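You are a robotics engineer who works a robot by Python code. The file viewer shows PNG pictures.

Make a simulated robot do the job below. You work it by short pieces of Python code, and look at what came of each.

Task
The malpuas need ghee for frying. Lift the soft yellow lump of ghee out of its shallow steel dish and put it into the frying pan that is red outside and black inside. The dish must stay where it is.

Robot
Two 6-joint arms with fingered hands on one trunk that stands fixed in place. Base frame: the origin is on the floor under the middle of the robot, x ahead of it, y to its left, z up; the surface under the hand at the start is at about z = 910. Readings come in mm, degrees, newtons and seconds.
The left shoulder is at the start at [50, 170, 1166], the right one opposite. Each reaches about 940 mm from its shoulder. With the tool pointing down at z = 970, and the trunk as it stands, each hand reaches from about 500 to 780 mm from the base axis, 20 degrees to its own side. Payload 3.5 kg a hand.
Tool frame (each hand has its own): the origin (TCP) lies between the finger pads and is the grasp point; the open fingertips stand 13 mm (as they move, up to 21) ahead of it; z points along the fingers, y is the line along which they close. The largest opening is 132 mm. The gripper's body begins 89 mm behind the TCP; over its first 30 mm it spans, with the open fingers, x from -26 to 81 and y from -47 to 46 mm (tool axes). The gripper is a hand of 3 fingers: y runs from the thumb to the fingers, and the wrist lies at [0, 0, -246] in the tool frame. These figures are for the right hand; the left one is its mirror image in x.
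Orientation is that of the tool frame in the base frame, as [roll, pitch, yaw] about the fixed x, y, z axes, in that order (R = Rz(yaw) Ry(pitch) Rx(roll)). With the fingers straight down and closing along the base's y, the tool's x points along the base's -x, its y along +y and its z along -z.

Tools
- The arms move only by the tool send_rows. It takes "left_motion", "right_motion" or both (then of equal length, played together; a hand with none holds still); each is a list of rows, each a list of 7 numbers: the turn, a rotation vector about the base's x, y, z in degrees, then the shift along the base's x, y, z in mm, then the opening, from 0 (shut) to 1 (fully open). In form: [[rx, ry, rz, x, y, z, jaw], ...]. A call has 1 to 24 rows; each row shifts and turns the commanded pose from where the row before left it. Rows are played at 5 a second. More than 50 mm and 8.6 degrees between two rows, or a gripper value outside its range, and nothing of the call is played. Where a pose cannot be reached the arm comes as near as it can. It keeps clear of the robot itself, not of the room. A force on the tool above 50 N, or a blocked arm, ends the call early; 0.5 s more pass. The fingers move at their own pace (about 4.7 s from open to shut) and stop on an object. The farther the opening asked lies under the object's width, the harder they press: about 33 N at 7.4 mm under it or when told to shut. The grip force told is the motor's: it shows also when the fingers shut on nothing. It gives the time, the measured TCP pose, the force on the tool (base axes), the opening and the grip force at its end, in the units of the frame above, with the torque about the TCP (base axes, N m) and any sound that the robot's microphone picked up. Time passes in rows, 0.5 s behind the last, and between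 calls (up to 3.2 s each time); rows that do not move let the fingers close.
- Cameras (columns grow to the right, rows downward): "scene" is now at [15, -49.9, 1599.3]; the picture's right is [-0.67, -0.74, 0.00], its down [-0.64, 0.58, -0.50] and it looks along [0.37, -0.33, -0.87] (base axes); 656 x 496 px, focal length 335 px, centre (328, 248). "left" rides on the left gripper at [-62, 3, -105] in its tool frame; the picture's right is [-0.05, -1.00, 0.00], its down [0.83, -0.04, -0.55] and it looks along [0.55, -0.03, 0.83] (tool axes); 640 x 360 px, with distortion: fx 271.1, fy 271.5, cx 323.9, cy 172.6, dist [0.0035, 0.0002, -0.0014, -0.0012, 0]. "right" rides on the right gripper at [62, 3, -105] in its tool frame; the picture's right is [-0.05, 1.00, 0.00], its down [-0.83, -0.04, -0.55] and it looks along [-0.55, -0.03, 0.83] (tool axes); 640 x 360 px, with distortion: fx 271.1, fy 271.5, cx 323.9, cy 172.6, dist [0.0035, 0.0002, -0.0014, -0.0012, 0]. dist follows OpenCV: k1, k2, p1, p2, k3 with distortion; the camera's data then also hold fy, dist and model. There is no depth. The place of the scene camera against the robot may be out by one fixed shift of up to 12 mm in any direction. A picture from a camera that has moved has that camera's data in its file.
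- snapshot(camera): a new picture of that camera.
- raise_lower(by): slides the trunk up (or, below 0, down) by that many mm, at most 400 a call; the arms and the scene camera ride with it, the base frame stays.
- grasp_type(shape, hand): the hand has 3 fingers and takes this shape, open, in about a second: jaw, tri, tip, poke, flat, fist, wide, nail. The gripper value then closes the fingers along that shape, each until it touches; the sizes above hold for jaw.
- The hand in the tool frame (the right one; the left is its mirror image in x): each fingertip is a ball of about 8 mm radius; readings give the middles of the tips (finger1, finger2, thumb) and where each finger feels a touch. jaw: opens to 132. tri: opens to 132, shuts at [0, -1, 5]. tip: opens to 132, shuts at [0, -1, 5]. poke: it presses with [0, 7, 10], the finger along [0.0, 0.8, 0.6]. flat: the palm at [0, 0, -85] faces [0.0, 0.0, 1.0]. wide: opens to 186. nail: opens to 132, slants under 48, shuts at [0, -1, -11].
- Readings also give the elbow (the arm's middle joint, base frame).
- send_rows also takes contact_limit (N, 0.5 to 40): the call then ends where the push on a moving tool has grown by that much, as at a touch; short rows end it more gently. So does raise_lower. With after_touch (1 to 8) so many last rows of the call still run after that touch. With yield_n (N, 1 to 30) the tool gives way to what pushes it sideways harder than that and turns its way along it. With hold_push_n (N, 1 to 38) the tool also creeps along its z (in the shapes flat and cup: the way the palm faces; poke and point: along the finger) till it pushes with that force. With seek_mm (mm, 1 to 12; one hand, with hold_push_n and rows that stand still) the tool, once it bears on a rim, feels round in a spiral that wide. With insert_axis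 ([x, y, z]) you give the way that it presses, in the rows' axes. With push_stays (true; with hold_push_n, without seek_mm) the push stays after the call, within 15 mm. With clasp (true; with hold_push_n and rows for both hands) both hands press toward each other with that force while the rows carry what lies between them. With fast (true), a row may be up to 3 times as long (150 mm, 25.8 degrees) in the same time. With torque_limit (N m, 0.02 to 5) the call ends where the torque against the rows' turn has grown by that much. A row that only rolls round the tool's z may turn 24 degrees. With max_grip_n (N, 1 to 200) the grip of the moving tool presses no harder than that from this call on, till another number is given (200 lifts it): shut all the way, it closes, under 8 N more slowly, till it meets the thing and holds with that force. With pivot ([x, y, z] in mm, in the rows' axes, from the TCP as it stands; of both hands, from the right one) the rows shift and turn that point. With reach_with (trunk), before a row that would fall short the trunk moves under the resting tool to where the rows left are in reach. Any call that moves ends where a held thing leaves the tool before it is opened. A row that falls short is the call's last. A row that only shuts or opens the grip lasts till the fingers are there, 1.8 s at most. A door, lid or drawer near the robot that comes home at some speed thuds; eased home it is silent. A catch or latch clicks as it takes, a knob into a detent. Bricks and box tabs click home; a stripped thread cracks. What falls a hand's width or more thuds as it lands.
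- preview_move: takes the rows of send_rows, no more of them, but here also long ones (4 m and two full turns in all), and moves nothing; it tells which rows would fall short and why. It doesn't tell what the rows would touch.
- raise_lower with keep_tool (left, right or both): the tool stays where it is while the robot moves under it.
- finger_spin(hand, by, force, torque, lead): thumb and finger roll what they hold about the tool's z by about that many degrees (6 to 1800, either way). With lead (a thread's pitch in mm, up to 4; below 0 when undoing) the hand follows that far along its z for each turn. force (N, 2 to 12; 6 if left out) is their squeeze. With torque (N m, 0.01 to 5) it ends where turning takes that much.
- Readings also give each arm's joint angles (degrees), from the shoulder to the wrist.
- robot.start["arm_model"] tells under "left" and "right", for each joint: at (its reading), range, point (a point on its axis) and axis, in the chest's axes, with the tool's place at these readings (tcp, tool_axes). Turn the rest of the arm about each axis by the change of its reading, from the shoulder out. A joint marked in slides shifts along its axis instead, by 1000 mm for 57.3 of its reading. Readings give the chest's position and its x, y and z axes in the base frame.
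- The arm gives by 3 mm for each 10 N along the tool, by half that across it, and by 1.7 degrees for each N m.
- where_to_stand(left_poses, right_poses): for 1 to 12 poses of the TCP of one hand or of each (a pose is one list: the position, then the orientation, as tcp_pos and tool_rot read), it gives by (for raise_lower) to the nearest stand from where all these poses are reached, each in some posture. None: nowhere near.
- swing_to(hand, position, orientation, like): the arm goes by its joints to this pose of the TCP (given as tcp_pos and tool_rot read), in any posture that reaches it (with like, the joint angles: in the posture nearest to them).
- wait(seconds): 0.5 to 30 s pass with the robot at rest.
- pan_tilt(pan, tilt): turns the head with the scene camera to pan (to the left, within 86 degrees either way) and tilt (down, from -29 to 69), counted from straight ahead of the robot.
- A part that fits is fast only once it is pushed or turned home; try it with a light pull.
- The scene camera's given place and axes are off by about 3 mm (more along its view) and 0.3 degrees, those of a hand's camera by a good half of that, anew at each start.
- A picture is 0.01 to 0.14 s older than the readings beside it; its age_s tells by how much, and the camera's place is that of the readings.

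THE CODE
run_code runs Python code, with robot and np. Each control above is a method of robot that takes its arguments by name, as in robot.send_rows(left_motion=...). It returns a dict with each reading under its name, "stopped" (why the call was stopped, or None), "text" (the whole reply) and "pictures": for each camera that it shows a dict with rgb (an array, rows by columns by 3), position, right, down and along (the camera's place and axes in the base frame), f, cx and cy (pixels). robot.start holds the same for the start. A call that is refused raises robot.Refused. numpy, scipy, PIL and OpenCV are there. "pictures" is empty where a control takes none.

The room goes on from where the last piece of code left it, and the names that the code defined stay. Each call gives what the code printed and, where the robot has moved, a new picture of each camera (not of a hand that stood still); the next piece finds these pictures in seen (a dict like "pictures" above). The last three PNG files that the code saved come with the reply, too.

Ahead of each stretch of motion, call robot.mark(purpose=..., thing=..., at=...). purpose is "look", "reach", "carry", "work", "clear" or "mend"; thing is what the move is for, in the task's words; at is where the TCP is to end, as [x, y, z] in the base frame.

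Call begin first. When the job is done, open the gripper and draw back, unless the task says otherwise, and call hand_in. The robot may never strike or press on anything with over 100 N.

Request:
begin()

```text
The code runs in /workdir/runs/start0.
clock: 0.0
left_tcp_pos: [597.1, -95.5, 1210.6]
left_tool_rot: [-179.9, 0.5, -180.0]
left_force: [0.2, -0.2, 0.4]
left_wrist_torque: [0.02, 0.01, -0.02]
left_finger_gap: 131.8
left_grasp_force: 0.0
left_shape: jaw
left_fingertips: [[-11.6, 73.2, 4.8], [12.6, 74.0, 5.4], [0.2, -74.8, 4.8]]
left_joint angles: [-25.8, 115.8, 0.0, 14.4, 0.0, -115.2, 115.8]
left_elbow: [512.2, -53.5, 1413.4]
right_tcp_pos: [403.7, -536.7, 1133.6]
right_tool_rot: [-180.0, 0.0, -180.0]
right_force: [1.1, 0.4, -0.2]
right_wrist_torque: [0.0, 0.01, 0.02]
right_finger_gap: 131.9
right_grasp_force: 0.2
right_shape: jaw
right_fingertips: [[11.7, 73.7, 5.6], [-11.9, 73.4, 4.8], [-0.5, -75.7, 4.0]]
right_joint angles: [46.0, 113.0, 0.0, 7.5, 0.0, -113.0, -136.0]
right_elbow: [340.6, -466.8, 1344.0]
trunk travel left (down, up): [-651.0, 59.0]
chest position: [1.8, -0.6, 1164.3]
chest axes: [[1.0, 0.0, -0.0008], [0.0, 1.0, 0.0008], [0.0008, -0.0008, 1.0]]
head pan, tilt: [-42.1, 60.2]
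at 0 s; pictures: scene, right, left
```

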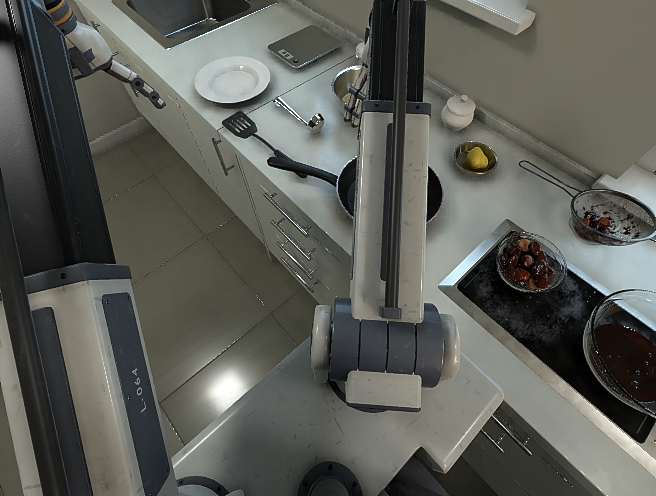

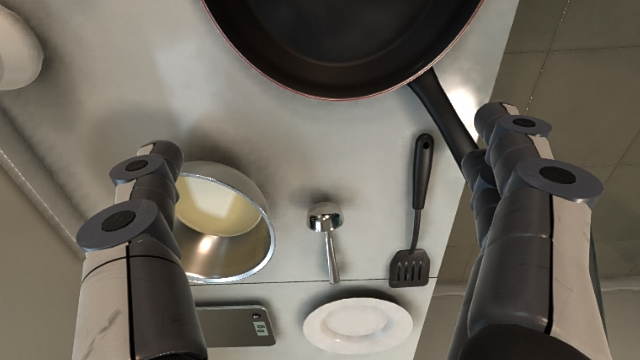

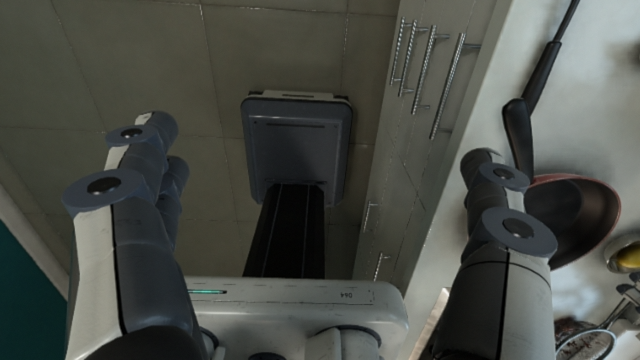

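```python
from PIL import Image
import cv2
S=robot.start
print(S.keys())
for k,p in S['pictures'].items():
    print(k,{a:(b if a!='rgb' else b.shape) for a,b in p.items()})
print(S['arm_model'])
def crop(p,box,s,name):
    im=Image.fromarray(p['rgb']).crop(box)
    im=im.resize((im.width*s,im.height*s),Image.BICUBIC); im.save(name)
P=S['pictures']
crop(P['scene'],(420,90,540,210),8,'a.png')
crop(P['scene'],(250,40,656,330),3,'b.png')
crop(P['left'],(460,100,640,360),4,'c.png')
```

```text
dict_keys(['stopped', 'text', 'clock', 'left_tcp_pos', 'left_tool_rot', 'left_force', 'left_wrist_torque', 'left_finger_gap', 'left_grasp_force', 'left_shape', 'left_fingertips', 'left_joint angles', 'left_elbow', 'right_tcp_pos', 'right_tool_rot', 'right_force', 'right_wrist_torque', 'right_finger_gap', 'right_grasp_force', 'right_shape', 'right_fingertips', 'right_joint angles', 'right_elbow', 'trunk travel left (down, up)', 'chest position', 'chest axes', 'head pan, tilt', 'pictures', 'arm_model'])
scene {'position': array([  15. ,  -49.9, 1599.3]), 'right': array([-0.6711, -0.7414,  0.    ]), 'down': array([-0.6438,  0.5828, -0.4959]), 'along': array([ 0.3677, -0.3327, -0.8684]), 'f': 334.6, 'cx': 328.0, 'cy': 248.0, 'age_s': 0.108, 'rgb': (496, 656, 3)}
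right {'position': array([ 341.4, -532.6, 1239.9]), 'right': array([5.230e-02, 9.987e-01, 7.000e-04]), 'down': array([ 0.8312, -0.0439,  0.5542]), 'along': array([ 0.5535, -0.0284, -0.8323]), 'f': 271.1, 'cx': 323.9, 'cy': 172.6, 'fy': 271.5, 'dist': array([ 0.0035,  0.0002, -0.0014, -0.0012,  0.    ]), 'model': 'radial', 'age_s': 0.086, 'rgb': (360, 640, 3)}
left {'position': array([ 658.4,  -91.7, 1316.3]), 'right': array([ 0.0523, -0.9986,  0.0041]), 'down': array([-0.8362, -0.0416,  0.5468]), 'along': array([-0.5459, -0.032 , -0.8373]), 'f': 271.1, 'cx': 323.9, 'cy': 172.6, 'fy': 271.5, 'dist': array([ 0.0035,  0.0002, -0.0014, -0.0012,  0.    ]), 'model': 'radial', 'age_s': 0.103, 'rgb': (360, 640, 3)}
{'left': {'at': [-25.8, 115.81, 0.0, 14.4, 0.0, -115.17, 115.8], 'range': [[-107.0, 107.0], [38.0, 138.0], [0.0, 0.0], [0.0, 16.0], [-164.0, 164.0], [-115.0, 115.0], [-172.0, 172.0]], 'point': [[49.2, 170.8, -129.3], [49.1, 170.9, 0.7], [292.1, 53.5, 131.6], [511.9, -52.7, 250.0], [511.9, -52.7, 250.0], [592.9, -91.9, 293.6], [593.6, -92.2, 228.6]], 'axis': [[-0.0008, 0.0008, 1.0], [-0.4353, -0.9003, 0.0004], [0.0, 0.0, 0.0], [0.8101, -0.3915, 0.4364], [-0.8101, 0.3915, -0.4364], [-0.4353, -0.9003, 0.0003], [-0.011, 0.0057, 0.9999]], 'slides': [False, False, False, True, False, False, False], 'tcp': [595.6, -93.3, 47.3], 'tool_axes': [[-0.9999, -0.0001, -0.011], [0.0, 1.0, -0.0057], [0.011, -0.0057, -0.9999]]}, 'right': {'at': [46.02, 113.01, 0.0, 7.53, 0.0, -113.01, -136.02], 'range': [[-107.0, 107.0], [38.0, 138.0], [0.0, 0.0], [0.0, 16.0], [-164.0, 164.0], [-115.0, 115.0], [-172.0, 172.0]], 'point': [[49.2, -169.2, -129.1], [49.1, -169.1, 0.9], [240.7, -367.7, 118.5], [337.4, -467.9, 177.8], [337.4, -467.9, 177.8], [401.3, -534.1, 217.0], [401.3, -534.2, 152.0]], 'axis':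 [[0.0008, -0.0008, -1.0], [-0.7196, -0.6944, 0.0], [0.0, 0.0, 0.0], [0.6388, -0.6621, 0.3919], [0.6388, -0.6621, 0.3919], [-0.7196, -0.6944, 0.0], [0.0008, -0.0008, -1.0]], 'slides': [False, False, False, True, False, False, False], 'tcp': [401.5, -534.3, -29.3], 'tool_axes': [[-1.0, 0.0, -0.0008], [0.0, 1.0, -0.0008], [0.0008, -0.0008, -1.0]]}}
at 0 s; pictures: a.png, b.png, c.png
```

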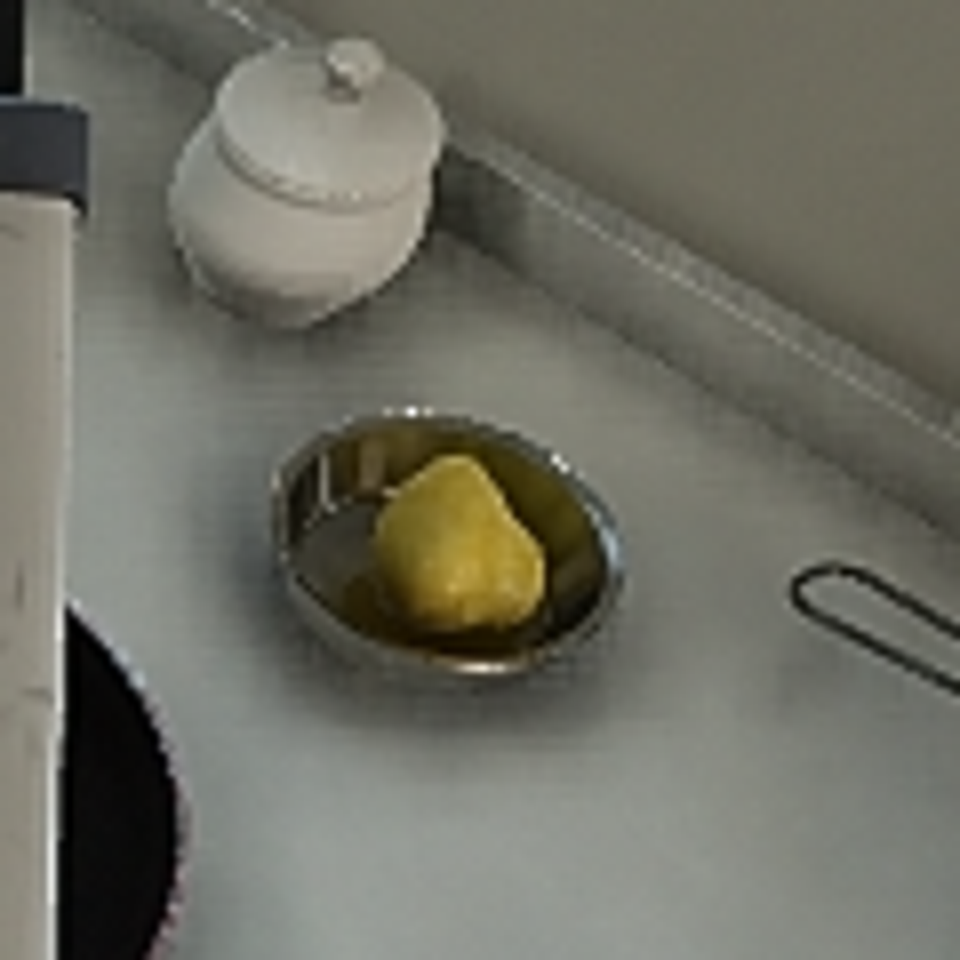

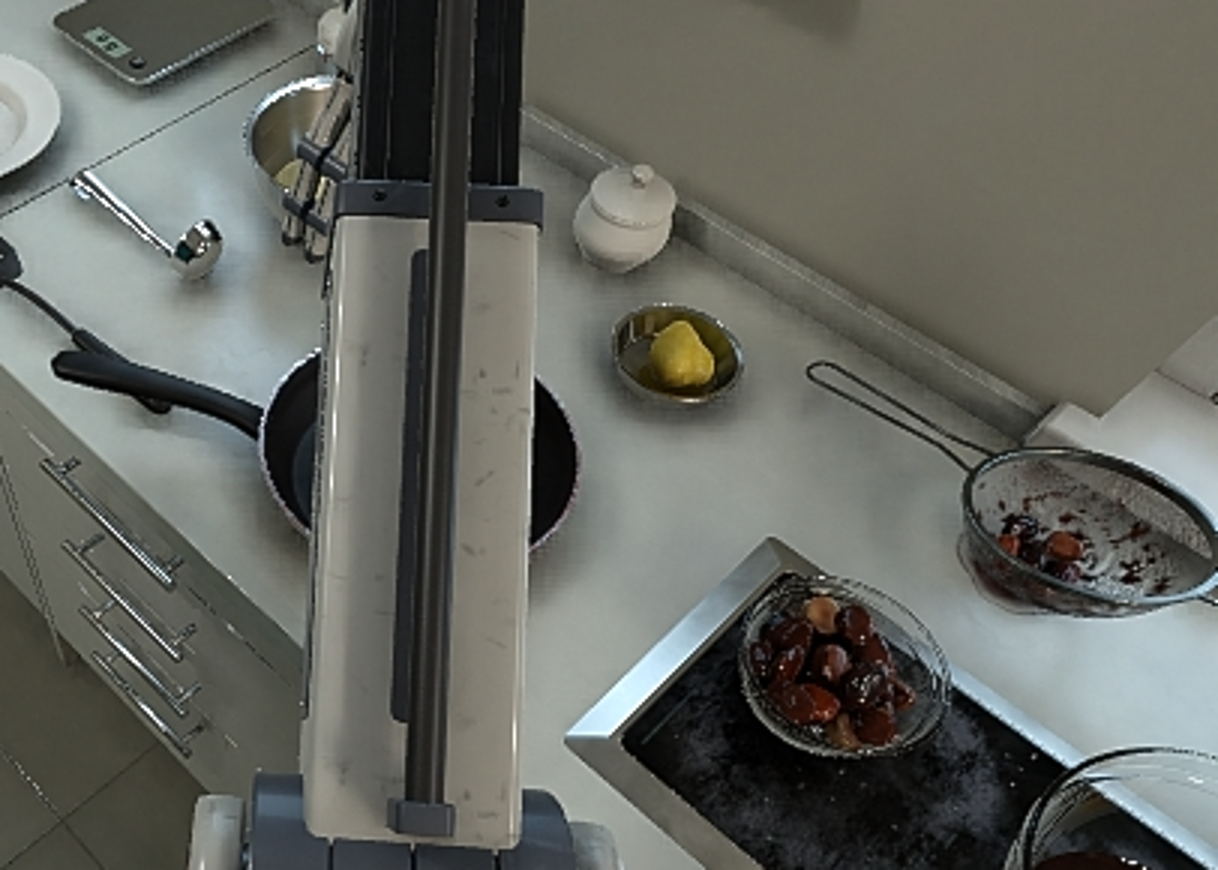

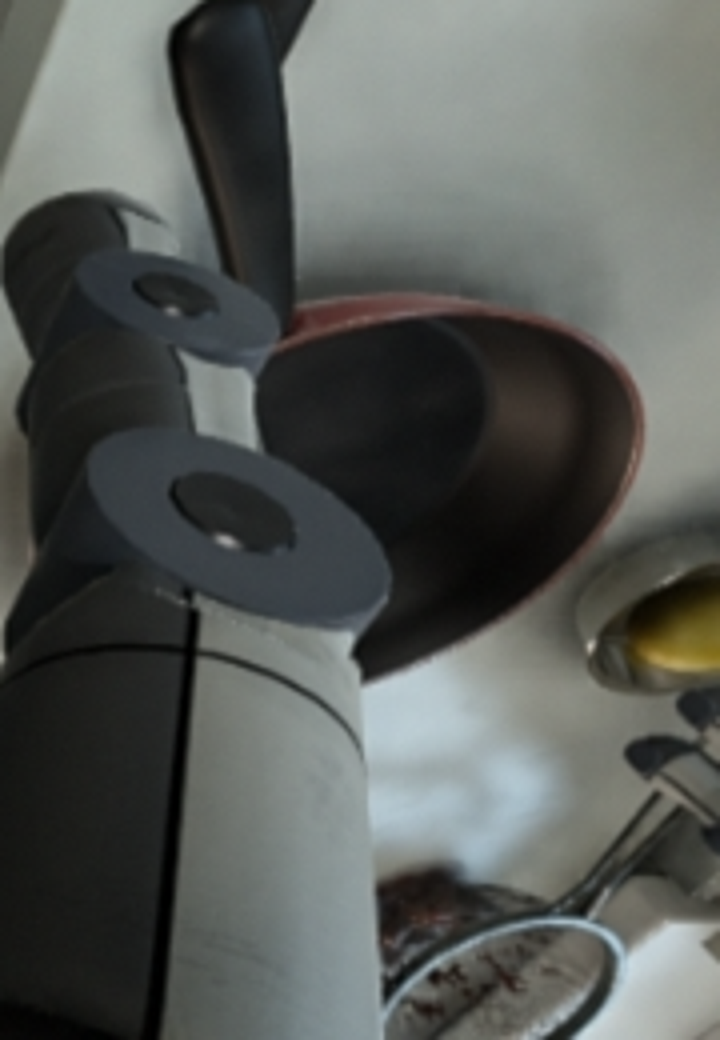

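```python
def ray(p,u,v):
    if 'dist' in p:
        K=np.array([[p['f'],0,p['cx']],[0,p['fy'],p['cy']],[0,0,1]])
        x,y=cv2.undistortPoints(np.array([[[u,v]]],float),K,np.array(p['dist']))[0,0]
    else:
        x=(u-p['cx'])/p['f']; y=(v-p['cy'])/p['f']
    d=p['right']*x+p['down']*y+p['along']
    return np.array(p['position']),d/np.linalg.norm(d)
def onz(p,u,v,z):
    o,d=ray(p,u,v); return o+d*(z-o[2])/d[2]
def proj(p,X):
    r=np.array(X,float)-p['position']
    z=r@p['along']; return np.array([p['cx']+p['f']*(r@p['right'])/z,p['cy']+p.get('fy',p['f'])*(r@p['down'])/z]).T
def tri(rs):
    A=np.zeros((3,3));b=np.zeros(3)
    for o,d in rs:
        M=np.eye(3)-np.outer(d,d);A+=M;b+=M@o
    X=np.linalg.solve(A,b)
    return X,[np.linalg.norm(np.cross(X-o,d)) for o,d in rs]
np.set_printoptions(precision=1,suppress=True)
sc=P['scene']
def A(x,y): return 420+x/8-.5,90+y/8-.5
def circ(pts):
    pts=np.array(pts)[:,:2]
    M=np.c_[2*pts,np.ones(len(pts))]; s=np.linalg.lstsq(M,(pts**2).sum(1),rcond=None)[0]
    r=np.sqrt(s[2]+s[0]**2+s[1]**2); return s[:2],r,np.std(np.linalg.norm(pts-s[:2],axis=1))
rim=[(272,510),(300,445),(412,410),(500,428),(562,462),(622,560),(590,630),(490,668),(380,650),(300,590)]
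for z in (925,935,945):
    print(z,circ([onz(sc,*A(*q),z) for q in rim]))
for z in (920,935,950):
  print('ghee',z,[onz(sc,*A(*q),z) for q in [(460,550),(460,455),(376,530),(545,570),(470,630)]])
print('pot',onz(sc,*A(295,240),940),onz(sc,*A(352,60),1000))
print('wall base',onz(sc,*A(440,232),910),onz(sc,*A(900,520),910))
print('wall top',onz(sc,*A(480,120),950),onz(sc,*A(960,410),950))
def B(x,y): return 250+x/3-.5,40+y/3-.5
panr=[(260,440),(275,390),(315,352),(275,500),(305,537),(537,378),(570,420),(581,465),(565,515),(532,548)]
rr=[(203,0),(230,45),(270,80),(330,99),(380,94),(430,67),(465,30),(483,0)]
for z in (940,950,960,970):
    print(z,circ([onz(sc,*B(*q),z) for q in panr]),circ([onz(P['right'],*q,z) for q in rr]))
print(tri([ray(sc,*A(460,550)),ray(P['left'],634,258)]))
```

```text
925 (array([ 244.2, -802.7]), np.float64(59.95719967317894), np.float64(0.9572678812473754))
935 (array([ 240.8, -791.5]), np.float64(59.068022753815725), np.float64(0.9430714125947294))
945 (array([ 237.4, -780.3]), np.float64(58.178845834441596), np.float64(0.9288749439420724))
ghee 920 [array([ 238.1, -806.6,  920. ]), array([ 265.2, -844.7,  920. ]), array([ 263.3, -792.9,  920. ]), array([ 213. , -820.4,  920. ]), array([ 214. , -778.4,  920. ])]
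ghee 935 [array([ 233.2, -789.9,  935. ]), array([ 259.7, -827.2,  935. ]), array([ 257.8, -776.5,  935. ]), array([ 208.6, -803.4,  935. ]), array([ 209.6, -762.3,  935. ])]
ghee 950 [array([ 228.3, -773.2,  950. ]), array([ 254.2, -809.6,  950. ]), array([ 252.3, -760.1,  950. ]), array([ 204.2, -786.4,  950. ]), array([ 205.2, -746.2,  950. ])]
pot [ 362.6 -867.7  940. ] [ 374.3 -882.9 1000. ]
wall base [ 344.2 -949.5  910. ] [ 145.8 -944.9  910. ]
wall top [ 351.6 -959.2  950. ] [ 152.2 -954.3  950. ]
940 (array([ 321.3, -534.5]), np.float64(134.51834876424746), np.float64(1.099841879637849)) (array([ 306.6, -512.4]), np.float64(138.0060451956404), np.float64(0.7338864851184753))
950 (array([ 316.6, -527.2]), np.float64(132.47802798820865), np.float64(1.0831599157422154)) (array([ 307.7, -513.1]), np.float64(133.40430977731214), np.float64(0.7094154452679026))
960 (array([ 312. , -519.8]), np.float64(130.43770721216907), np.float64(1.066477951846618)) (array([ 308.9, -513.8]), np.float64(128.80257435898707), np.float64(0.6849444054173394))
970 (array([ 307.4, -512.5]), np.float64(128.3973864361302), np.float64(1.0497959879510086)) (array([ 310. , -514.5]), np.float64(124.2008389406621), np.float64(0.6604733655667493))
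(array([ 228.7, -776.5,  940.9]), [np.float64(4.784459145732421), np.float64(4.784459145732475)])
at 0 s; pictures: none, as the robot has not moved
```

```python
crop(sc,(400,0,656,130),4,'a.png')
for q in [(535,14),(517,35),(440,0),(528,0),(524,26)]:
    o,d=ray(sc,*q)
    print(q,[o+d*(y-o[1])/d[1] for y in (-960,-900,-850)])
rows=[[0,0,0,-170/8,-243/8,-60/8,0.8]]*8
print(robot.preview_move(right_motion=rows+[[0,0,0,0,0,-140,0.6]])['text'])
```

```text
(535, 14) [array([ 320.7, -960. , 1203.4]), array([ 300.6, -900. , 1229.5]), array([ 283.8, -850. , 1251.2])]
(517, 35) [array([ 338.1, -960. , 1151.2]), array([ 316.8, -900. , 1180.7]), array([ 299. , -850. , 1205.3])]
(440, 0) [array([ 572.3, -960. , 1149.3]), array([ 535.6, -900. , 1178.9]), array([ 505. , -850. , 1203.6])]
(528, 0) [array([ 349.4, -960. , 1221.9]), array([ 327.3, -900. , 1246.8]), array([ 308.9, -850. , 1267.5])]
(524, 26) [array([ 331.9, -960. , 1173.8]), array([ 311. , -900. , 1201.8]), array([ 293.6, -850. , 1225.2])]
every row is in reach
right fingertips at the last pose, as now bent (base frame): [[221.0, -704.0, 930.0], [245.0, -704.0, 930.0], [233.0, -853.0, 931.0]]
at 0 s; pictures: scene, a.png
```

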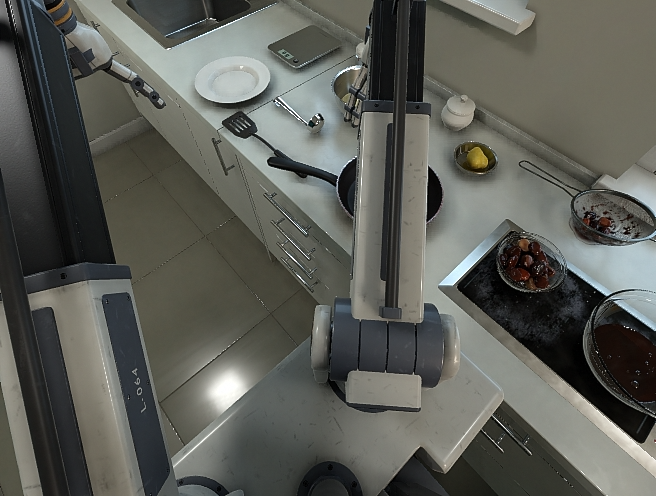

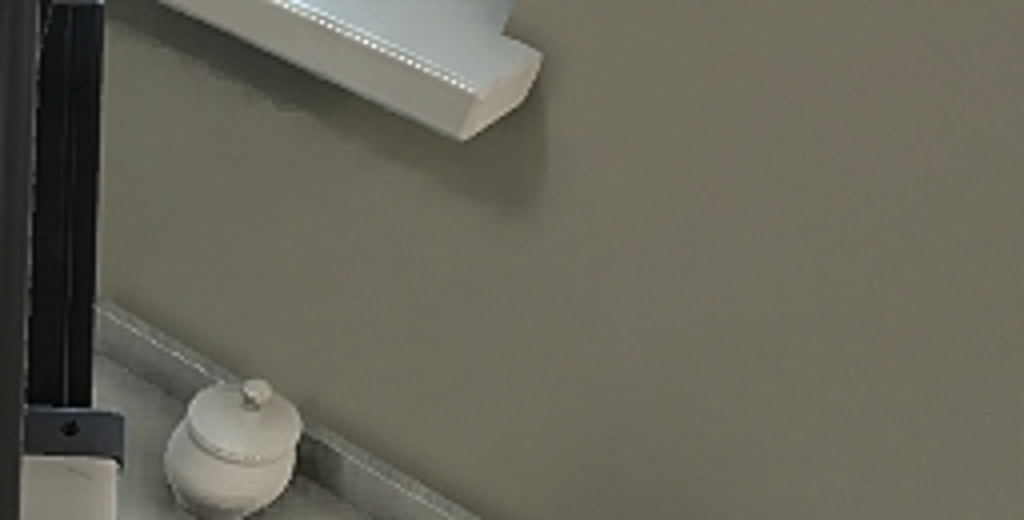

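```python
def smooth(n):
    t=np.linspace(0,1,n+1); return t*t*(3-2*t)
def line(d,n,j0,j1,rot=(0,0,0)):
    s=smooth(n); ds=np.diff(s)
    return [[*(np.array(rot)*a),*(np.array(d)*a),float(j0+(j1-j0)*(i+1)/n)] for i,a in enumerate(ds)]
def L(rows): return [[float(x) for x in r] for r in rows]
tgt=np.array([233,-780,1040.])
robot.mark(purpose="reach",thing="lump of ghee",at=tgt.tolist())
r=robot.send_rows(right_motion=L(line(tgt-np.array(S['right_tcp_pos']),12,1,0.68)))
print(r['text'])
```

```text
clock: 3.5
left_tcp_pos: [597.1, -96.2, 1210.6]
left_tool_rot: [-179.9, 0.5, -180.0]
left_force: [0.8, 0.2, 1.0]
left_wrist_torque: [-0.01, 0.0, 0.01]
left_finger_gap: 131.8
left_grasp_force: 0.1
left_shape: jaw
left_fingertips: [[-11.6, 73.2, 4.8], [12.6, 74.0, 5.4], [0.2, -74.8, 4.8]]
left_joint angles: [-25.8, 115.8, 0.0, 14.4, 0.0, -115.2, 115.8]
left_elbow: [512.2, -53.5, 1413.4]
right_tcp_pos: [231.7, -778.3, 1043.5]
right_tool_rot: [179.9, -0.1, -180.0]
right_force: [-0.3, 0.2, 0.5]
right_wrist_torque: [0.01, 0.03, -0.01]
right_finger_gap: 86.7
right_grasp_force: 0.0
right_shape: jaw
right_fingertips: [[11.9, 53.0, 4.4], [-12.5, 53.8, 5.6], [-0.1, -54.1, 3.8]]
right_joint angles: [73.4, 101.1, 0.0, 13.0, 0.0, -101.1, -163.4]
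right_elbow: [202.3, -681.8, 1272.6]
right joints allow a turn about the tool's z of: [330.0, 0.0]
trunk travel left (down, up): [-651.0, 59.0]
chest position: [1.6, -0.9, 1164.4]
chest axes: [[1.0, 0.0, -0.0006], [0.0, 1.0, 0.0011], [0.0006, -0.0011, 1.0]]
head pan, tilt: [-42.1, 60.2]
at 4 s; pictures: scene, right
```

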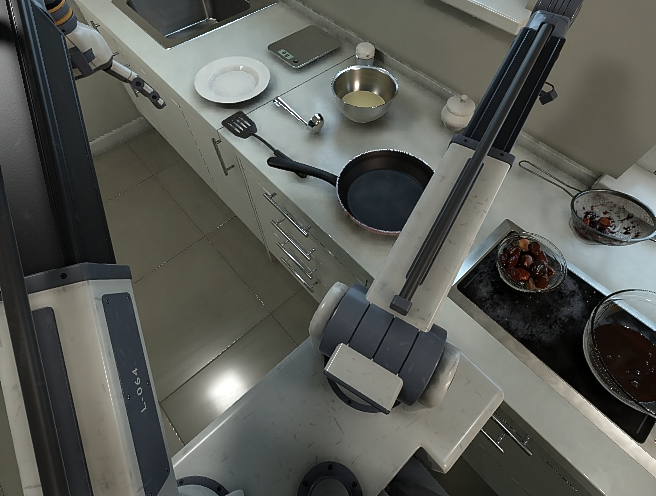

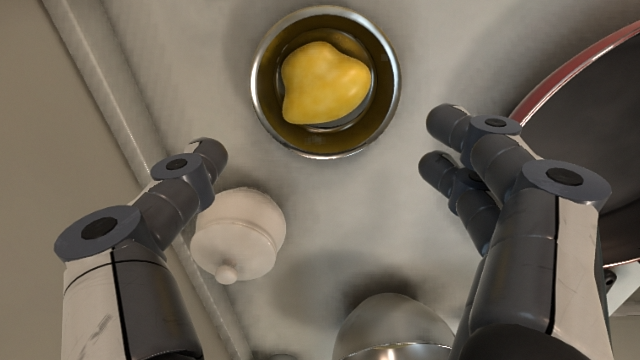

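```python
h1=seen['right']; sc1=seen['scene']
crop(h1,(240,0,420,170),6,'a.png')
def ortho(p,c,z,half=75,s=6):
    xs=np.arange(-half*s,half*s)/s
    YY,XX=np.meshgrid(c[1]+xs,c[0]+xs)  # right=+y, down=+x
    uv=proj(p,np.c_[XX.ravel(),YY.ravel(),np.full(XX.size,z)]).astype(np.float32)
    im=cv2.remap(p['rgb'],uv[:,0].reshape(XX.shape),uv[:,1].reshape(XX.shape),cv2.INTER_CUBIC)
    for k in range(-70,71,10):
        q=(k+half)*s
        for m in range(-70,71,10): cv2.circle(im,(q,(m+half)*s),1,(0,255,255),-1)
        cv2.putText(im,str(int(c[1]+k)),(q-18,12),0,0.4,(255,0,0),1)
        cv2.putText(im,str(int(c[0]+k)),(0,q+4),0,0.4,(255,0,0),1)
    return im
Image.fromarray(ortho(h1,(230,-780),930)).save('b.png')
rim2=[(251,85),(262,42),(290,14),(325,5),(360,14),(390,45),(401,85),(390,122),(362,149),(326,159),(290,149),(262,122)]
for z in (925,930,935,940,945,950):
    print(z,circ([onz(h1,*q,z) for q in rim2]),circ([onz(sc,*A(*q),z) for q in rim]))
print(h1['position'])
```

```text
925 (array([ 239.4, -776.6]), np.float64(61.879978633255355), np.float64(0.5134848351346962)) (array([ 244.2, -802.7]), np.float64(59.95719967317894), np.float64(0.9572678812473754))
930 (array([ 237.8, -776.6]), np.float64(60.497494749588405), np.float64(0.5020128772451729)) (array([ 242.5, -797.1]), np.float64(59.51261121349683), np.float64(0.9501696469210394))
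935 (array([ 236.2, -776.5]), np.float64(59.11501086591406), np.float64(0.49054091935566146)) (array([ 240.8, -791.5]), np.float64(59.068022753815725), np.float64(0.9430714125947294))
940 (array([ 234.7, -776.5]), np.float64(57.73252698223379), np.float64(0.4790689614661539)) (array([ 239.1, -785.9]), np.float64(58.6234342941277), np.float64(0.9359731782683798))
945 (array([ 233.1, -776.4]), np.float64(56.35004309856679), np.float64(0.4675970035766222)) (array([ 237.4, -780.3]), np.float64(58.178845834441596), np.float64(0.9288749439420724))
950 (array([ 231.5, -776.4]), np.float64(54.96755921488654), np.float64(0.4561250456871008)) (array([ 235.7, -774.8]), np.float64(57.73425737475546), np.float64(0.9217767096157622))
[ 169.  -774.7 1148.8]
at 4 s; pictures: a.png, b.png
```

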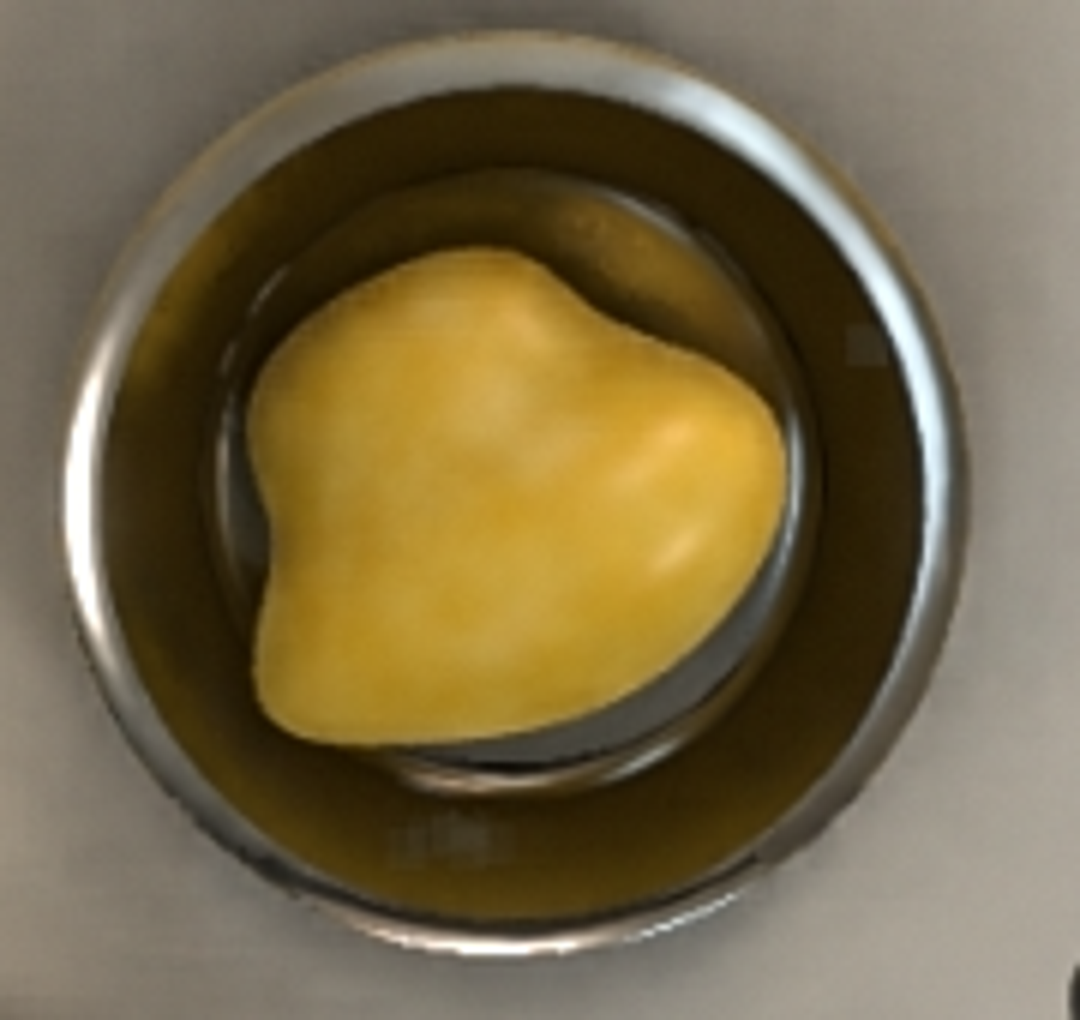

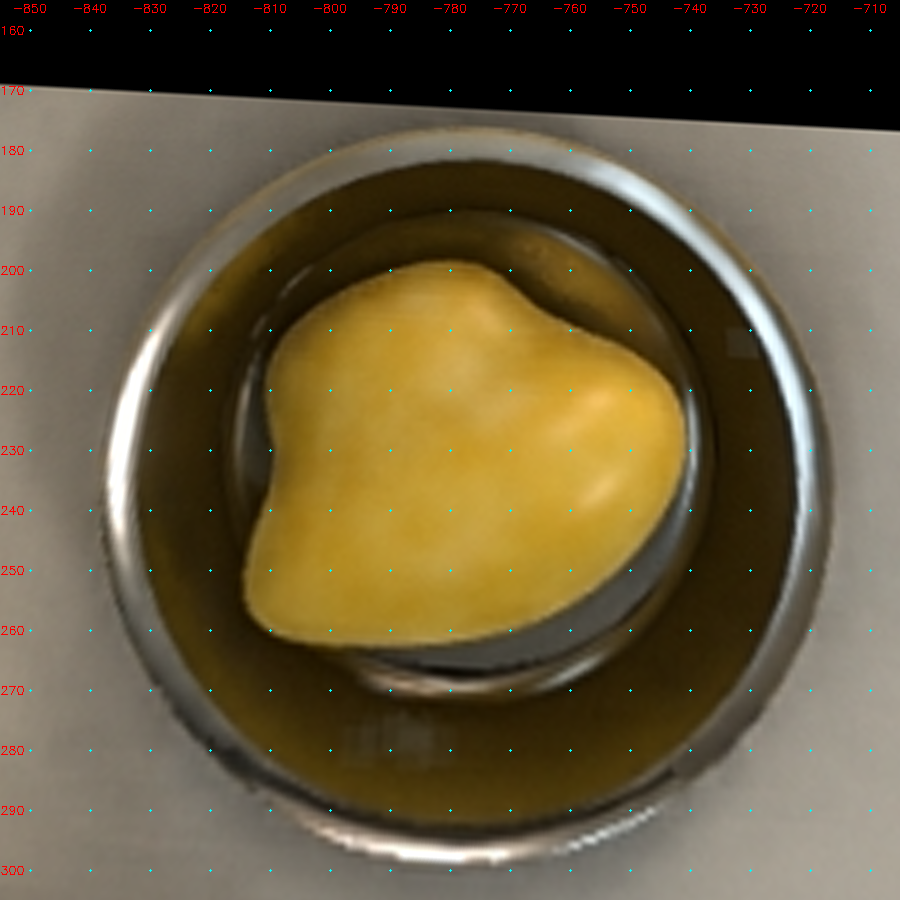

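```python
out=[(455,260),(420,265),(380,278),(330,300),(290,330),(270,360),(266,400),(273,450),(270,490),(255,530),(245,570),(247,605),(270,632),(320,645),(400,646),(470,640),(530,625),(580,600),(630,560),(665,515),(685,460),(682,410),(660,375),(620,348),(570,325),(535,305),(505,275),(480,263)]
W=np.array([[230-75+v/6,-780-75+u/6,930] for u,v in out])
o=h1['position']; G=(o+(W-o)*((932-o[2])/(930-o[2])))[:,:2]
Gd=np.vstack([np.linspace(G[i],G[(i+1)%len(G)],10) for i in range(len(G))])
m=cv2.moments(G.astype(np.float32)); gc=np.array([m['m10'],m['m01']])/m['m00']; print(gc,m['m00'])
dc=np.array([235,-776.5])
for ang in range(-60,121,10):
    y=np.array([np.cos(np.radians(ang)),np.sin(np.radians(ang))]); x=np.array([-y[1],y[0]])
    for off in (0,):
        c=gc+off*x
        q=np.c_[(Gd-c)@x,(Gd-c)@y]
        def touch(x0,sg):
            k=np.abs(q[:,0]-x0)<8
            return sg*np.max(sg*q[k,1]+np.sqrt(64-(q[k,0]-x0)**2))
        t=touch(0,-1);f1=touch(12,1);f2=touch(-12,1)
        R=[np.linalg.norm(c+a*x+b*y-dc) for a,b in((0,t),(12,max(f1,f2)),(-12,max(f1,f2)))]
        print(ang,off,np.array([t,f1,f2]),'gap %.1f'%(max(f1,f2)-t-16),np.array(R))
```

```text
[ 231.7 -779.7] 3512.614921085071
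-60 0 [-43.8  47.3  39.6] gap 75.1 [42.9 49.  51.1]
-50 0 [-40.9  43.6  44.8] gap 69.7 [40.8 45.7 48. ]
-40 0 [-38.3  39.5  47.5] gap 69.9 [39.1 47.6 49.9]
-30 0 [-37.6  37.1  47.1] gap 68.6 [39.1 46.4 48.7]
-20 0 [-39.9  35.5  43.8] gap 67.7 [42.1 42.5 44.8]
-10 0 [-41.4  35.1  40.7] gap 66.1 [44.2 38.9 41.1]
0 0 [-41.6  35.1  38.1] gap 63.7 [45.  35.9 37.9]
10 0 [-41.2  35.7  36.3] gap 61.5 [45.1 33.9 35.7]
20 0 [-40.8  36.5  35.4] gap 61.3 [45.1 33.8 35.1]
30 0 [-41.1  37.4  35. ] gap 62.5 [45.5 34.7 35.5]
40 0 [-41.7  39.1  35.3] gap 64.8 [46.3 36.5 36.7]
50 0 [-42.6  40.6  35.8] gap 67.2 [47.2 38.1 37.8]
60 0 [-42.5  42.6  37. ] gap 69.1 [47.  40.4 39.6]
70 0 [-40.8  44.   38.1] gap 68.8 [45.  42.3 41.1]
80 0 [-38.8  44.9  40. ] gap 67.7 [42.6 43.8 42.3]
90 0 [-37.7  45.4  42.4] gap 67.1 [41.  44.9 43.1]
100 0 [-40.1  43.6  43.9] gap 68.0 [42.9 44.2 42.1]
110 0 [-44.5  40.   44.9] gap 73.4 [46.5 46.  43.8]
120 0 [-48.2  36.8  45.4] gap 77.6 [49.5 47.2 44.9]
at 4 s; pictures: none, as the robot has not moved
```

```python
res=[]
for ang in range(-240,101,5):
    y=np.array([np.cos(np.radians(ang)),np.sin(np.radians(ang))]); x=np.array([-y[1],y[0]])
    for off in (-6,-3,0,3,6):
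        c=gc+off*x
        q=np.c_[(Gd-c)@x,(Gd-c)@y]
        t=touch(0,-1);f1=touch(12,1);f2=touch(-12,1)
        R=[np.linalg.norm(c+a*x+b*y-dc) for a,b in((0,t),(12,max(f1,f2)),(-12,max(f1,f2)))]
        res.append((max(R),ang,off,t,f1,f2,max(f1,f2)-t-16,*R))
res=np.array(sorted(res)); print(res[:45])
```

```text
[[  41.1  -15.     6.   -38.4   32.3   40.9   63.4   40.8   41.1   39.8]
 [  42.3  -15.     3.   -40.    34.    41.7   65.7   42.3   40.9   41.4]
 [  42.5  -10.     6.   -39.7   32.4   39.7   63.4   42.5   39.7   38.3]
 [  42.6 -210.    -6.   -40.4   39.2   38.2   63.6   39.2   41.7   42.6]
 [  42.8 -210.    -3.   -42.1   39.3   38.4   65.4   40.9   42.8   42. ]
 [  42.8 -215.    -6.   -42.1   37.9   39.7   65.8   41.3   41.9   42.8]
 [  42.9  -20.     6.   -37.2   32.5   42.6   63.8   39.3   42.9   41.8]
 [  42.9   75.    -3.   -38.8   45.    37.1   67.8   42.7   42.6   42.9]
 [  43.    70.    -6.   -38.6   44.    34.5   66.6   42.9   40.7   43. ]
 [  43.1  -15.     0.   -40.6   35.3   42.4   67.1   43.1   40.9   43.1]
 [  43.3 -215.    -3.   -44.1   38.4   39.7   67.8   43.3   42.7   41.9]
 [  43.3  -10.     3.   -40.6   33.8   40.2   64.8   43.3   39.2   39.6]
 [  43.5   -5.     6.   -40.4   32.9   38.7   63.1   43.5   38.6   37. ]
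 [  43.5  -20.     3.   -38.6   34.1   43.5   66.1   40.6   42.9   43.5]
 [  43.6 -210.     0.   -43.8   39.1   38.2   66.9   42.8   43.6   41.1]
 [  43.7   75.    -6.   -37.5   44.7   34.9   66.2   41.6   41.6   43.7]
 [  43.7 -205.    -3.   -40.6   40.    37.1   64.6   38.9   43.7   43. ]
 [  43.7   80.    -3.   -37.8   45.7   38.4   67.5   41.5   43.6   43.7]
 [  43.8   80.     0.   -38.8   44.9   40.    67.7   42.6   43.8   42.3]
 [  43.8 -205.    -6.   -39.2   40.    37.    63.2   37.6   42.9   43.8]
 [  43.9 -220.    -6.   -44.1   37.1   41.3   69.4   43.7   43.1   43.9]
 [  43.9   85.    -3.   -37.5   45.7   39.1   67.2   41.    43.9   43.9]
 [  44.    75.     0.   -40.    44.9   39.3   69.    44.    43.5   42.1]
 [  44.2   70.    -3.   -40.    44.    36.3   68.    44.2   41.4   41.9]
 [  44.2   80.     3.   -39.8   44.2   41.6   68.    43.8   44.2   41. ]
 [  44.2  -10.     0.   -41.4   35.1   40.7   66.1   44.2   38.9   41.1]
 [  44.2  100.     0.   -40.1   43.6   43.9   68.    42.9   44.2   42.1]
 [  44.2  100.    -3.   -41.7   44.8   42.1   70.5   44.2   44.2   43.7]
 [  44.3   95.     0.   -38.3   44.3   43.    66.6   41.3   44.3   42.3]
 [  44.3   65.    -6.   -39.8   43.4   33.7   67.2   44.3   39.9   42.4]
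 [  44.3   -5.     3.   -41.3   33.9   39.    64.3   44.3   37.8   38.1]
 [  44.4 -210.     3.   -44.9   38.7   38.    67.5   44.2   44.4   40.2]
 [  44.4   85.     0.   -37.9   45.2   41.1   67.1   41.4   44.4   42.7]
 [  44.4   90.     3.   -37.7   43.6   43.6   65.3   41.3   44.4   40.9]
 [  44.4    0.     6.   -41.    33.    37.9   62.9   44.4   37.6   35.8]
 [  44.4 -205.     0.   -41.9   39.7   37.    65.6   40.5   44.4   42.1]
 [  44.4  -15.    -3.   -41.2   36.4   42.6   67.7   44.1   40.5   44.4]
 [  44.5 -200.    -3.   -39.4   40.5   35.9   63.9   37.4   44.5   43.9]
 [  44.6  -10.    -3.   -41.4   36.2   41.2   66.5   44.6   38.8   42.8]
 [  44.6   90.    -3.   -38.    46.    40.3   68.1   41.2   44.6   44.4]
 [  44.6   -5.     0.   -41.5   35.    39.2   64.7   44.6   37.2   39.3]
 [  44.6 -215.     0.   -45.3   38.5   39.6   68.9   44.6   43.7   41.2]
 [  44.7    0.     3.   -41.4   34.4   38.1   63.5   44.7   36.7   36.9]
 [  44.7 -205.     3.   -43.2   38.7   37.    66.    42.2   44.7   40.6]
 [  44.7   80.    -6.   -37.2   45.7   35.8   66.9   41.    42.9   44.7]]
at 4 s; pictures: none, as the robot has not moved
```

```python
def show(r):
    for k in ('stopped','clock','right_tcp_pos','right_tool_rot','right_force','right_wrist_torque','right_finger_gap','right_grasp_force','right_fingertips'): print(k,r[k])
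    print([l for l in r['text'].split('\n') if not l.startswith(('left_','chest','head','trunk','right_tcp','right_tool','right_force:','right_wrist','right_finger_gap','right_fingertips','clock'))])
tgt2=np.array([229,-780,985.])
robot.mark(purpose="reach",thing="lump of ghee",at=tgt2.tolist())
r=robot.send_rows(right_motion=L(line(tgt2-tgt,15,0.68,0.52,rot=(0,0,-80))))
show(r)
```

```text
stopped None
clock 7.0
right_tcp_pos [228.4, -777.5, 988.3]
right_tool_rot [-180.0, -0.1, 100.1]
right_force [0.4, 0.6, 0.0]
right_wrist_torque [-0.01, -0.01, 0.0]
right_finger_gap 68.2
right_grasp_force 0.0
right_fingertips [[11.6, 41.7, 5.0], [-11.9, 41.7, 5.2], [0.4, -43.0, 4.8]]
['right_grasp_force: 0.0', 'right_shape: jaw', 'right_joint angles: [73.7, 96.3, 0.0, 12.4, -0.1, -96.3, -83.8]', 'right_elbow: [201.4, -681.1, 1225.3]', "right joints allow a turn about the tool's z of: [250.0, -80.0]"]
at 7 s; pictures: scene, right
```

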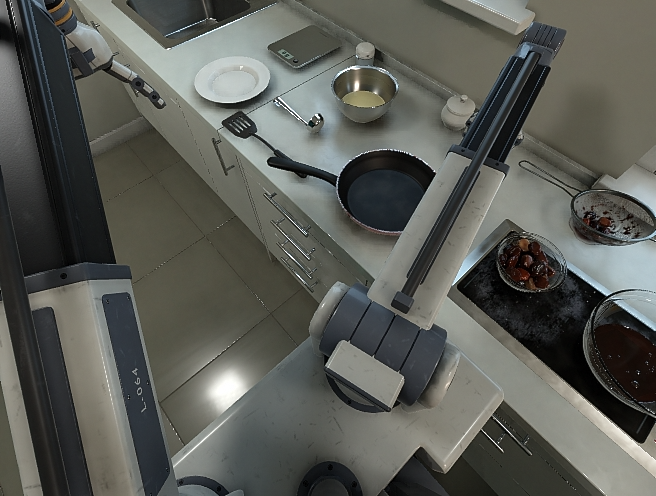

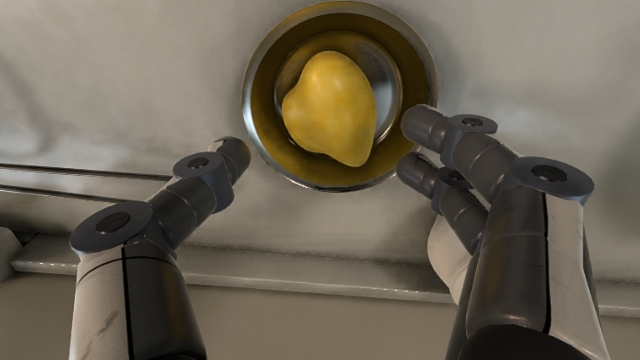

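```python
h2=seen['right']
crop(h2,(230,0,450,200),5,'a.png')
Image.fromarray(ortho(h2,(230,-780),930)).save('b.png')
ims=[]
for z in (930,940,950):
    a=ortho(h1,(230,-780),z,s=4);b=ortho(h2,(230,-780),z,s=4)
    ims.append((a*0.5+b*0.5).astype(np.uint8))
Image.fromarray(np.hstack(ims)).save('c.png'); print(h2['position'])
```

```text
[ 220.1 -717.8 1093.6]
at 7 s; pictures: a.png, b.png, c.png
```

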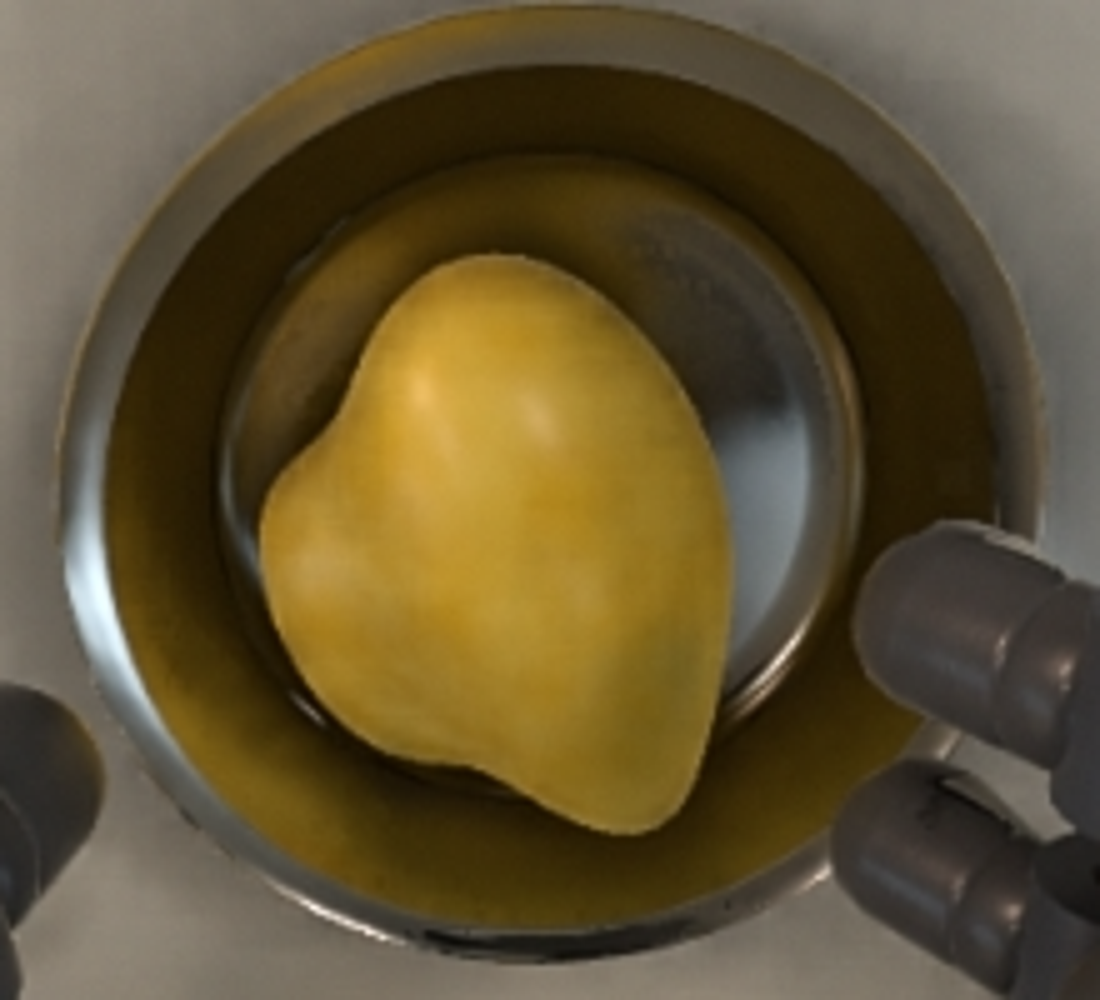

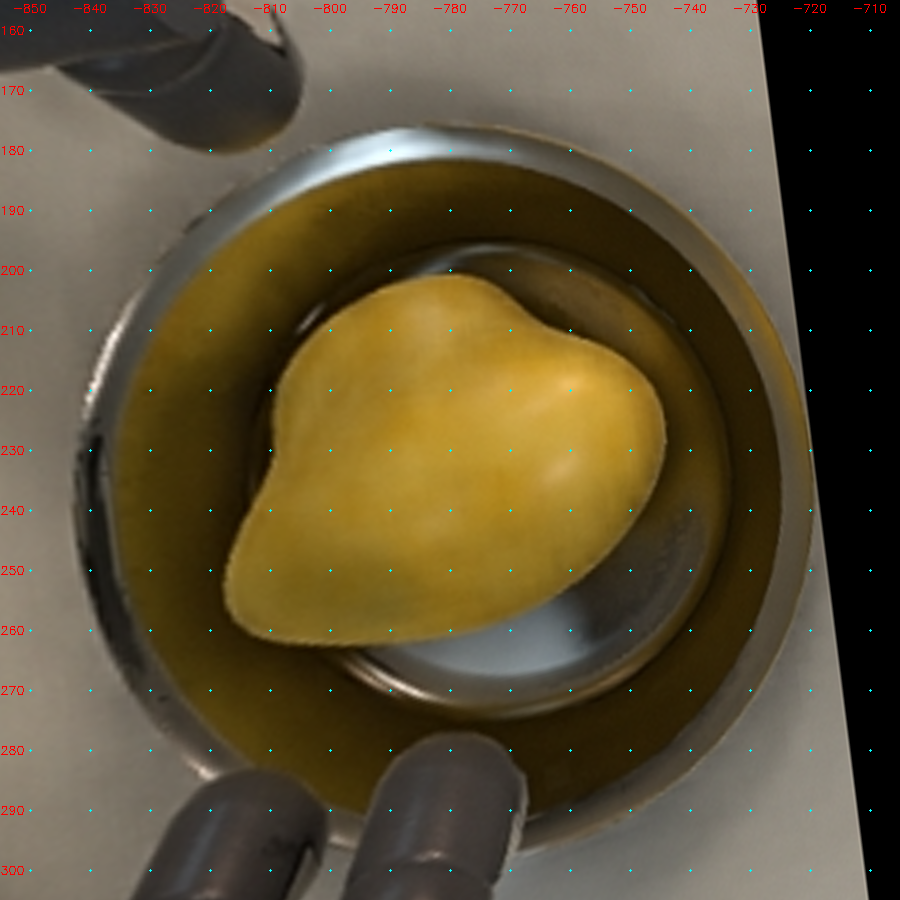

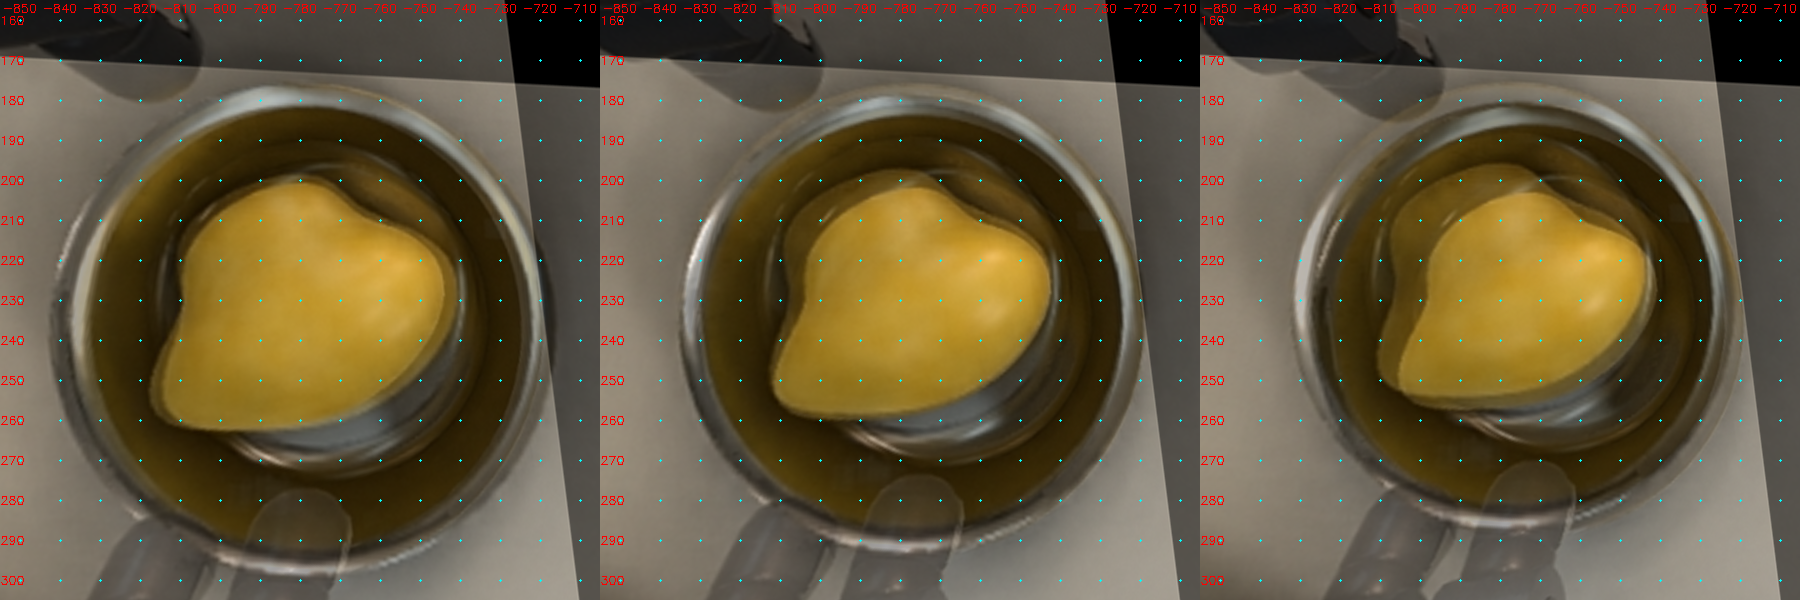

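```python
from scipy.optimize import least_squares
o1=[(485,246),(430,252),(380,272),(330,298),(285,335),(255,380),(246,425),(258,480),(271,530),(263,590),(254,660),(262,708),(300,738),(370,746),(460,740),(550,722),(630,690),(700,640),(752,575),(780,510),(785,450),(765,400),(720,365),(660,340),(600,312),(560,280),(525,254)]
o1=np.array([(240+u/6-.5,v/6-.5) for u,v in o1])
o2=[(500,254),(450,264),(405,295),(372,340),(350,390),(325,430),(285,470),(264,510),(260,560),(275,620),(310,685),(360,735),(420,762),(475,768),(520,792),(580,824),(635,835),(680,812),(703,760),(720,690),(732,610),(732,530),(712,450),(675,375),(620,310),(560,268)]
o2=np.array([(230+u/5-.5,v/5-.5) for u,v in o2])
o3=[(460,454),(435,462),(410,482),(385,505),(375,535),(382,570),(400,605),(430,628),(470,628),(505,626),(535,605),(546,572),(538,540),(515,515),(497,485),(480,462)]
o3=np.array([A(*q) for q in o3])
scc=dict(sc); scc['position']=sc['position']+np.array([-4.1,9.4,0])
def fib(n):
    i=np.arange(n)+.5; z=1-2*i/n; ph=np.pi*(1+5**.5)*i
    return np.c_[np.sqrt(1-z*z)*np.cos(ph),np.sqrt(1-z*z)*np.sin(ph),z]
D=fib(5000)
import scipy.special as sp
def SH(D,Lm=5):
    th=np.arccos(D[:,2]);ph=np.arctan2(D[:,1],D[:,0]);cols=[];ls=[]
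    for l in range(Lm+1):
        for m_ in range(l+1):
            Pl=sp.lpmv(m_,l,np.cos(th))
            for f in ([np.cos] if m_==0 else [np.cos,np.sin]):
                c=Pl*f(m_*ph);cols.append(c/np.sqrt(np.mean(c*c)));ls.append(l)
    return np.array(cols).T,np.array(ls)
Y,ls=SH(D)
c0=np.array([231,-779,930.]);ax=np.array([29,31,19.])
def surf(w): return c0+D*ax*(1+Y@w)[:,None]
rays=[ray(h1,*q) for q in o1]+[ray(h2,*q) for q in o2]+[ray(scc,*q) for q in o3]
wt=np.r_[np.ones(len(o1)+len(o2)),0.5*np.ones(len(o3))]
# samples along each ray
ts=np.linspace(-35,35,71); Pts=np.array([o+d*((c0-o)@d+ts[:,None]) for o,d in rays])
U=(Pts-c0)/ax; Rr=np.linalg.norm(U,axis=2); Ud=(U/Rr[...,None]).reshape(-1,3)
def SHn(Dq,Lm=5):
    def raw(D):
        th=np.arccos(np.clip(D[:,2],-1,1));ph=np.arctan2(D[:,1],D[:,0]);cols=[]
        for l in range(Lm+1):
            for m_ in range(l+1):
                Pl=sp.lpmv(m_,l,np.cos(th))
                for f in ([np.cos] if m_==0 else [np.cos,np.sin]): cols.append(Pl*f(m_*ph))
        return np.array(cols).T
    return raw(Dq)/np.sqrt(np.mean(raw(D)**2,0))
Yq=SHn(Ud)
def resid(w):
    g=(Rr-(1+Yq@w).reshape(Rr.shape)).min(1)*28*wt
    return np.r_[g,(surf(w)[:,2].min()-912.5),w*(1+ls*(ls+1))*1.0]
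fit=least_squares(resid,np.zeros(len(ls))); X=surf(fit.x)
print(np.abs(fit.fun[:len(rays)]).max(),X.min(0),X.max(0))
import matplotlib; matplotlib.use('Agg'); import matplotlib.pyplot as plt
fig,a=plt.subplots(1,2,figsize=(16,8))
for z,cl in zip((917,922,927,932,937,942,947),'kbcgyrm'):
    k=np.abs(X[:,2]-z)<0.7; a[0].plot(X[k,1],X[k,0],cl+'.',label=str(z))
a[0].invert_yaxis();a[0].legend();a[0].axis('equal');a[0].grid()
for yy,cl in zip((-792,-780,-765),'rgb'):
    k=np.abs(X[:,1]-yy)<1; a[1].plot(X[k,0],X[k,2],cl+'.',label=str(yy))
a[1].axis('equal');a[1].legend();a[1].grid();plt.savefig('a.png',dpi=80)
```

```text
1.336176366920902 [ 199.8 -813.1  912.3] [ 262.1 -742.7  953.2]
Traceback (most recent call last):
  File "code10", line 46, in <module>
    import matplotlib; matplotlib.use('Agg'); import matplotlib.pyplot as plt
    ^^^^^^^^^^^^^^^^^
ModuleNotFoundError: No module named 'matplotlib'
at 7 s; pictures: none, as the robot has not moved
```

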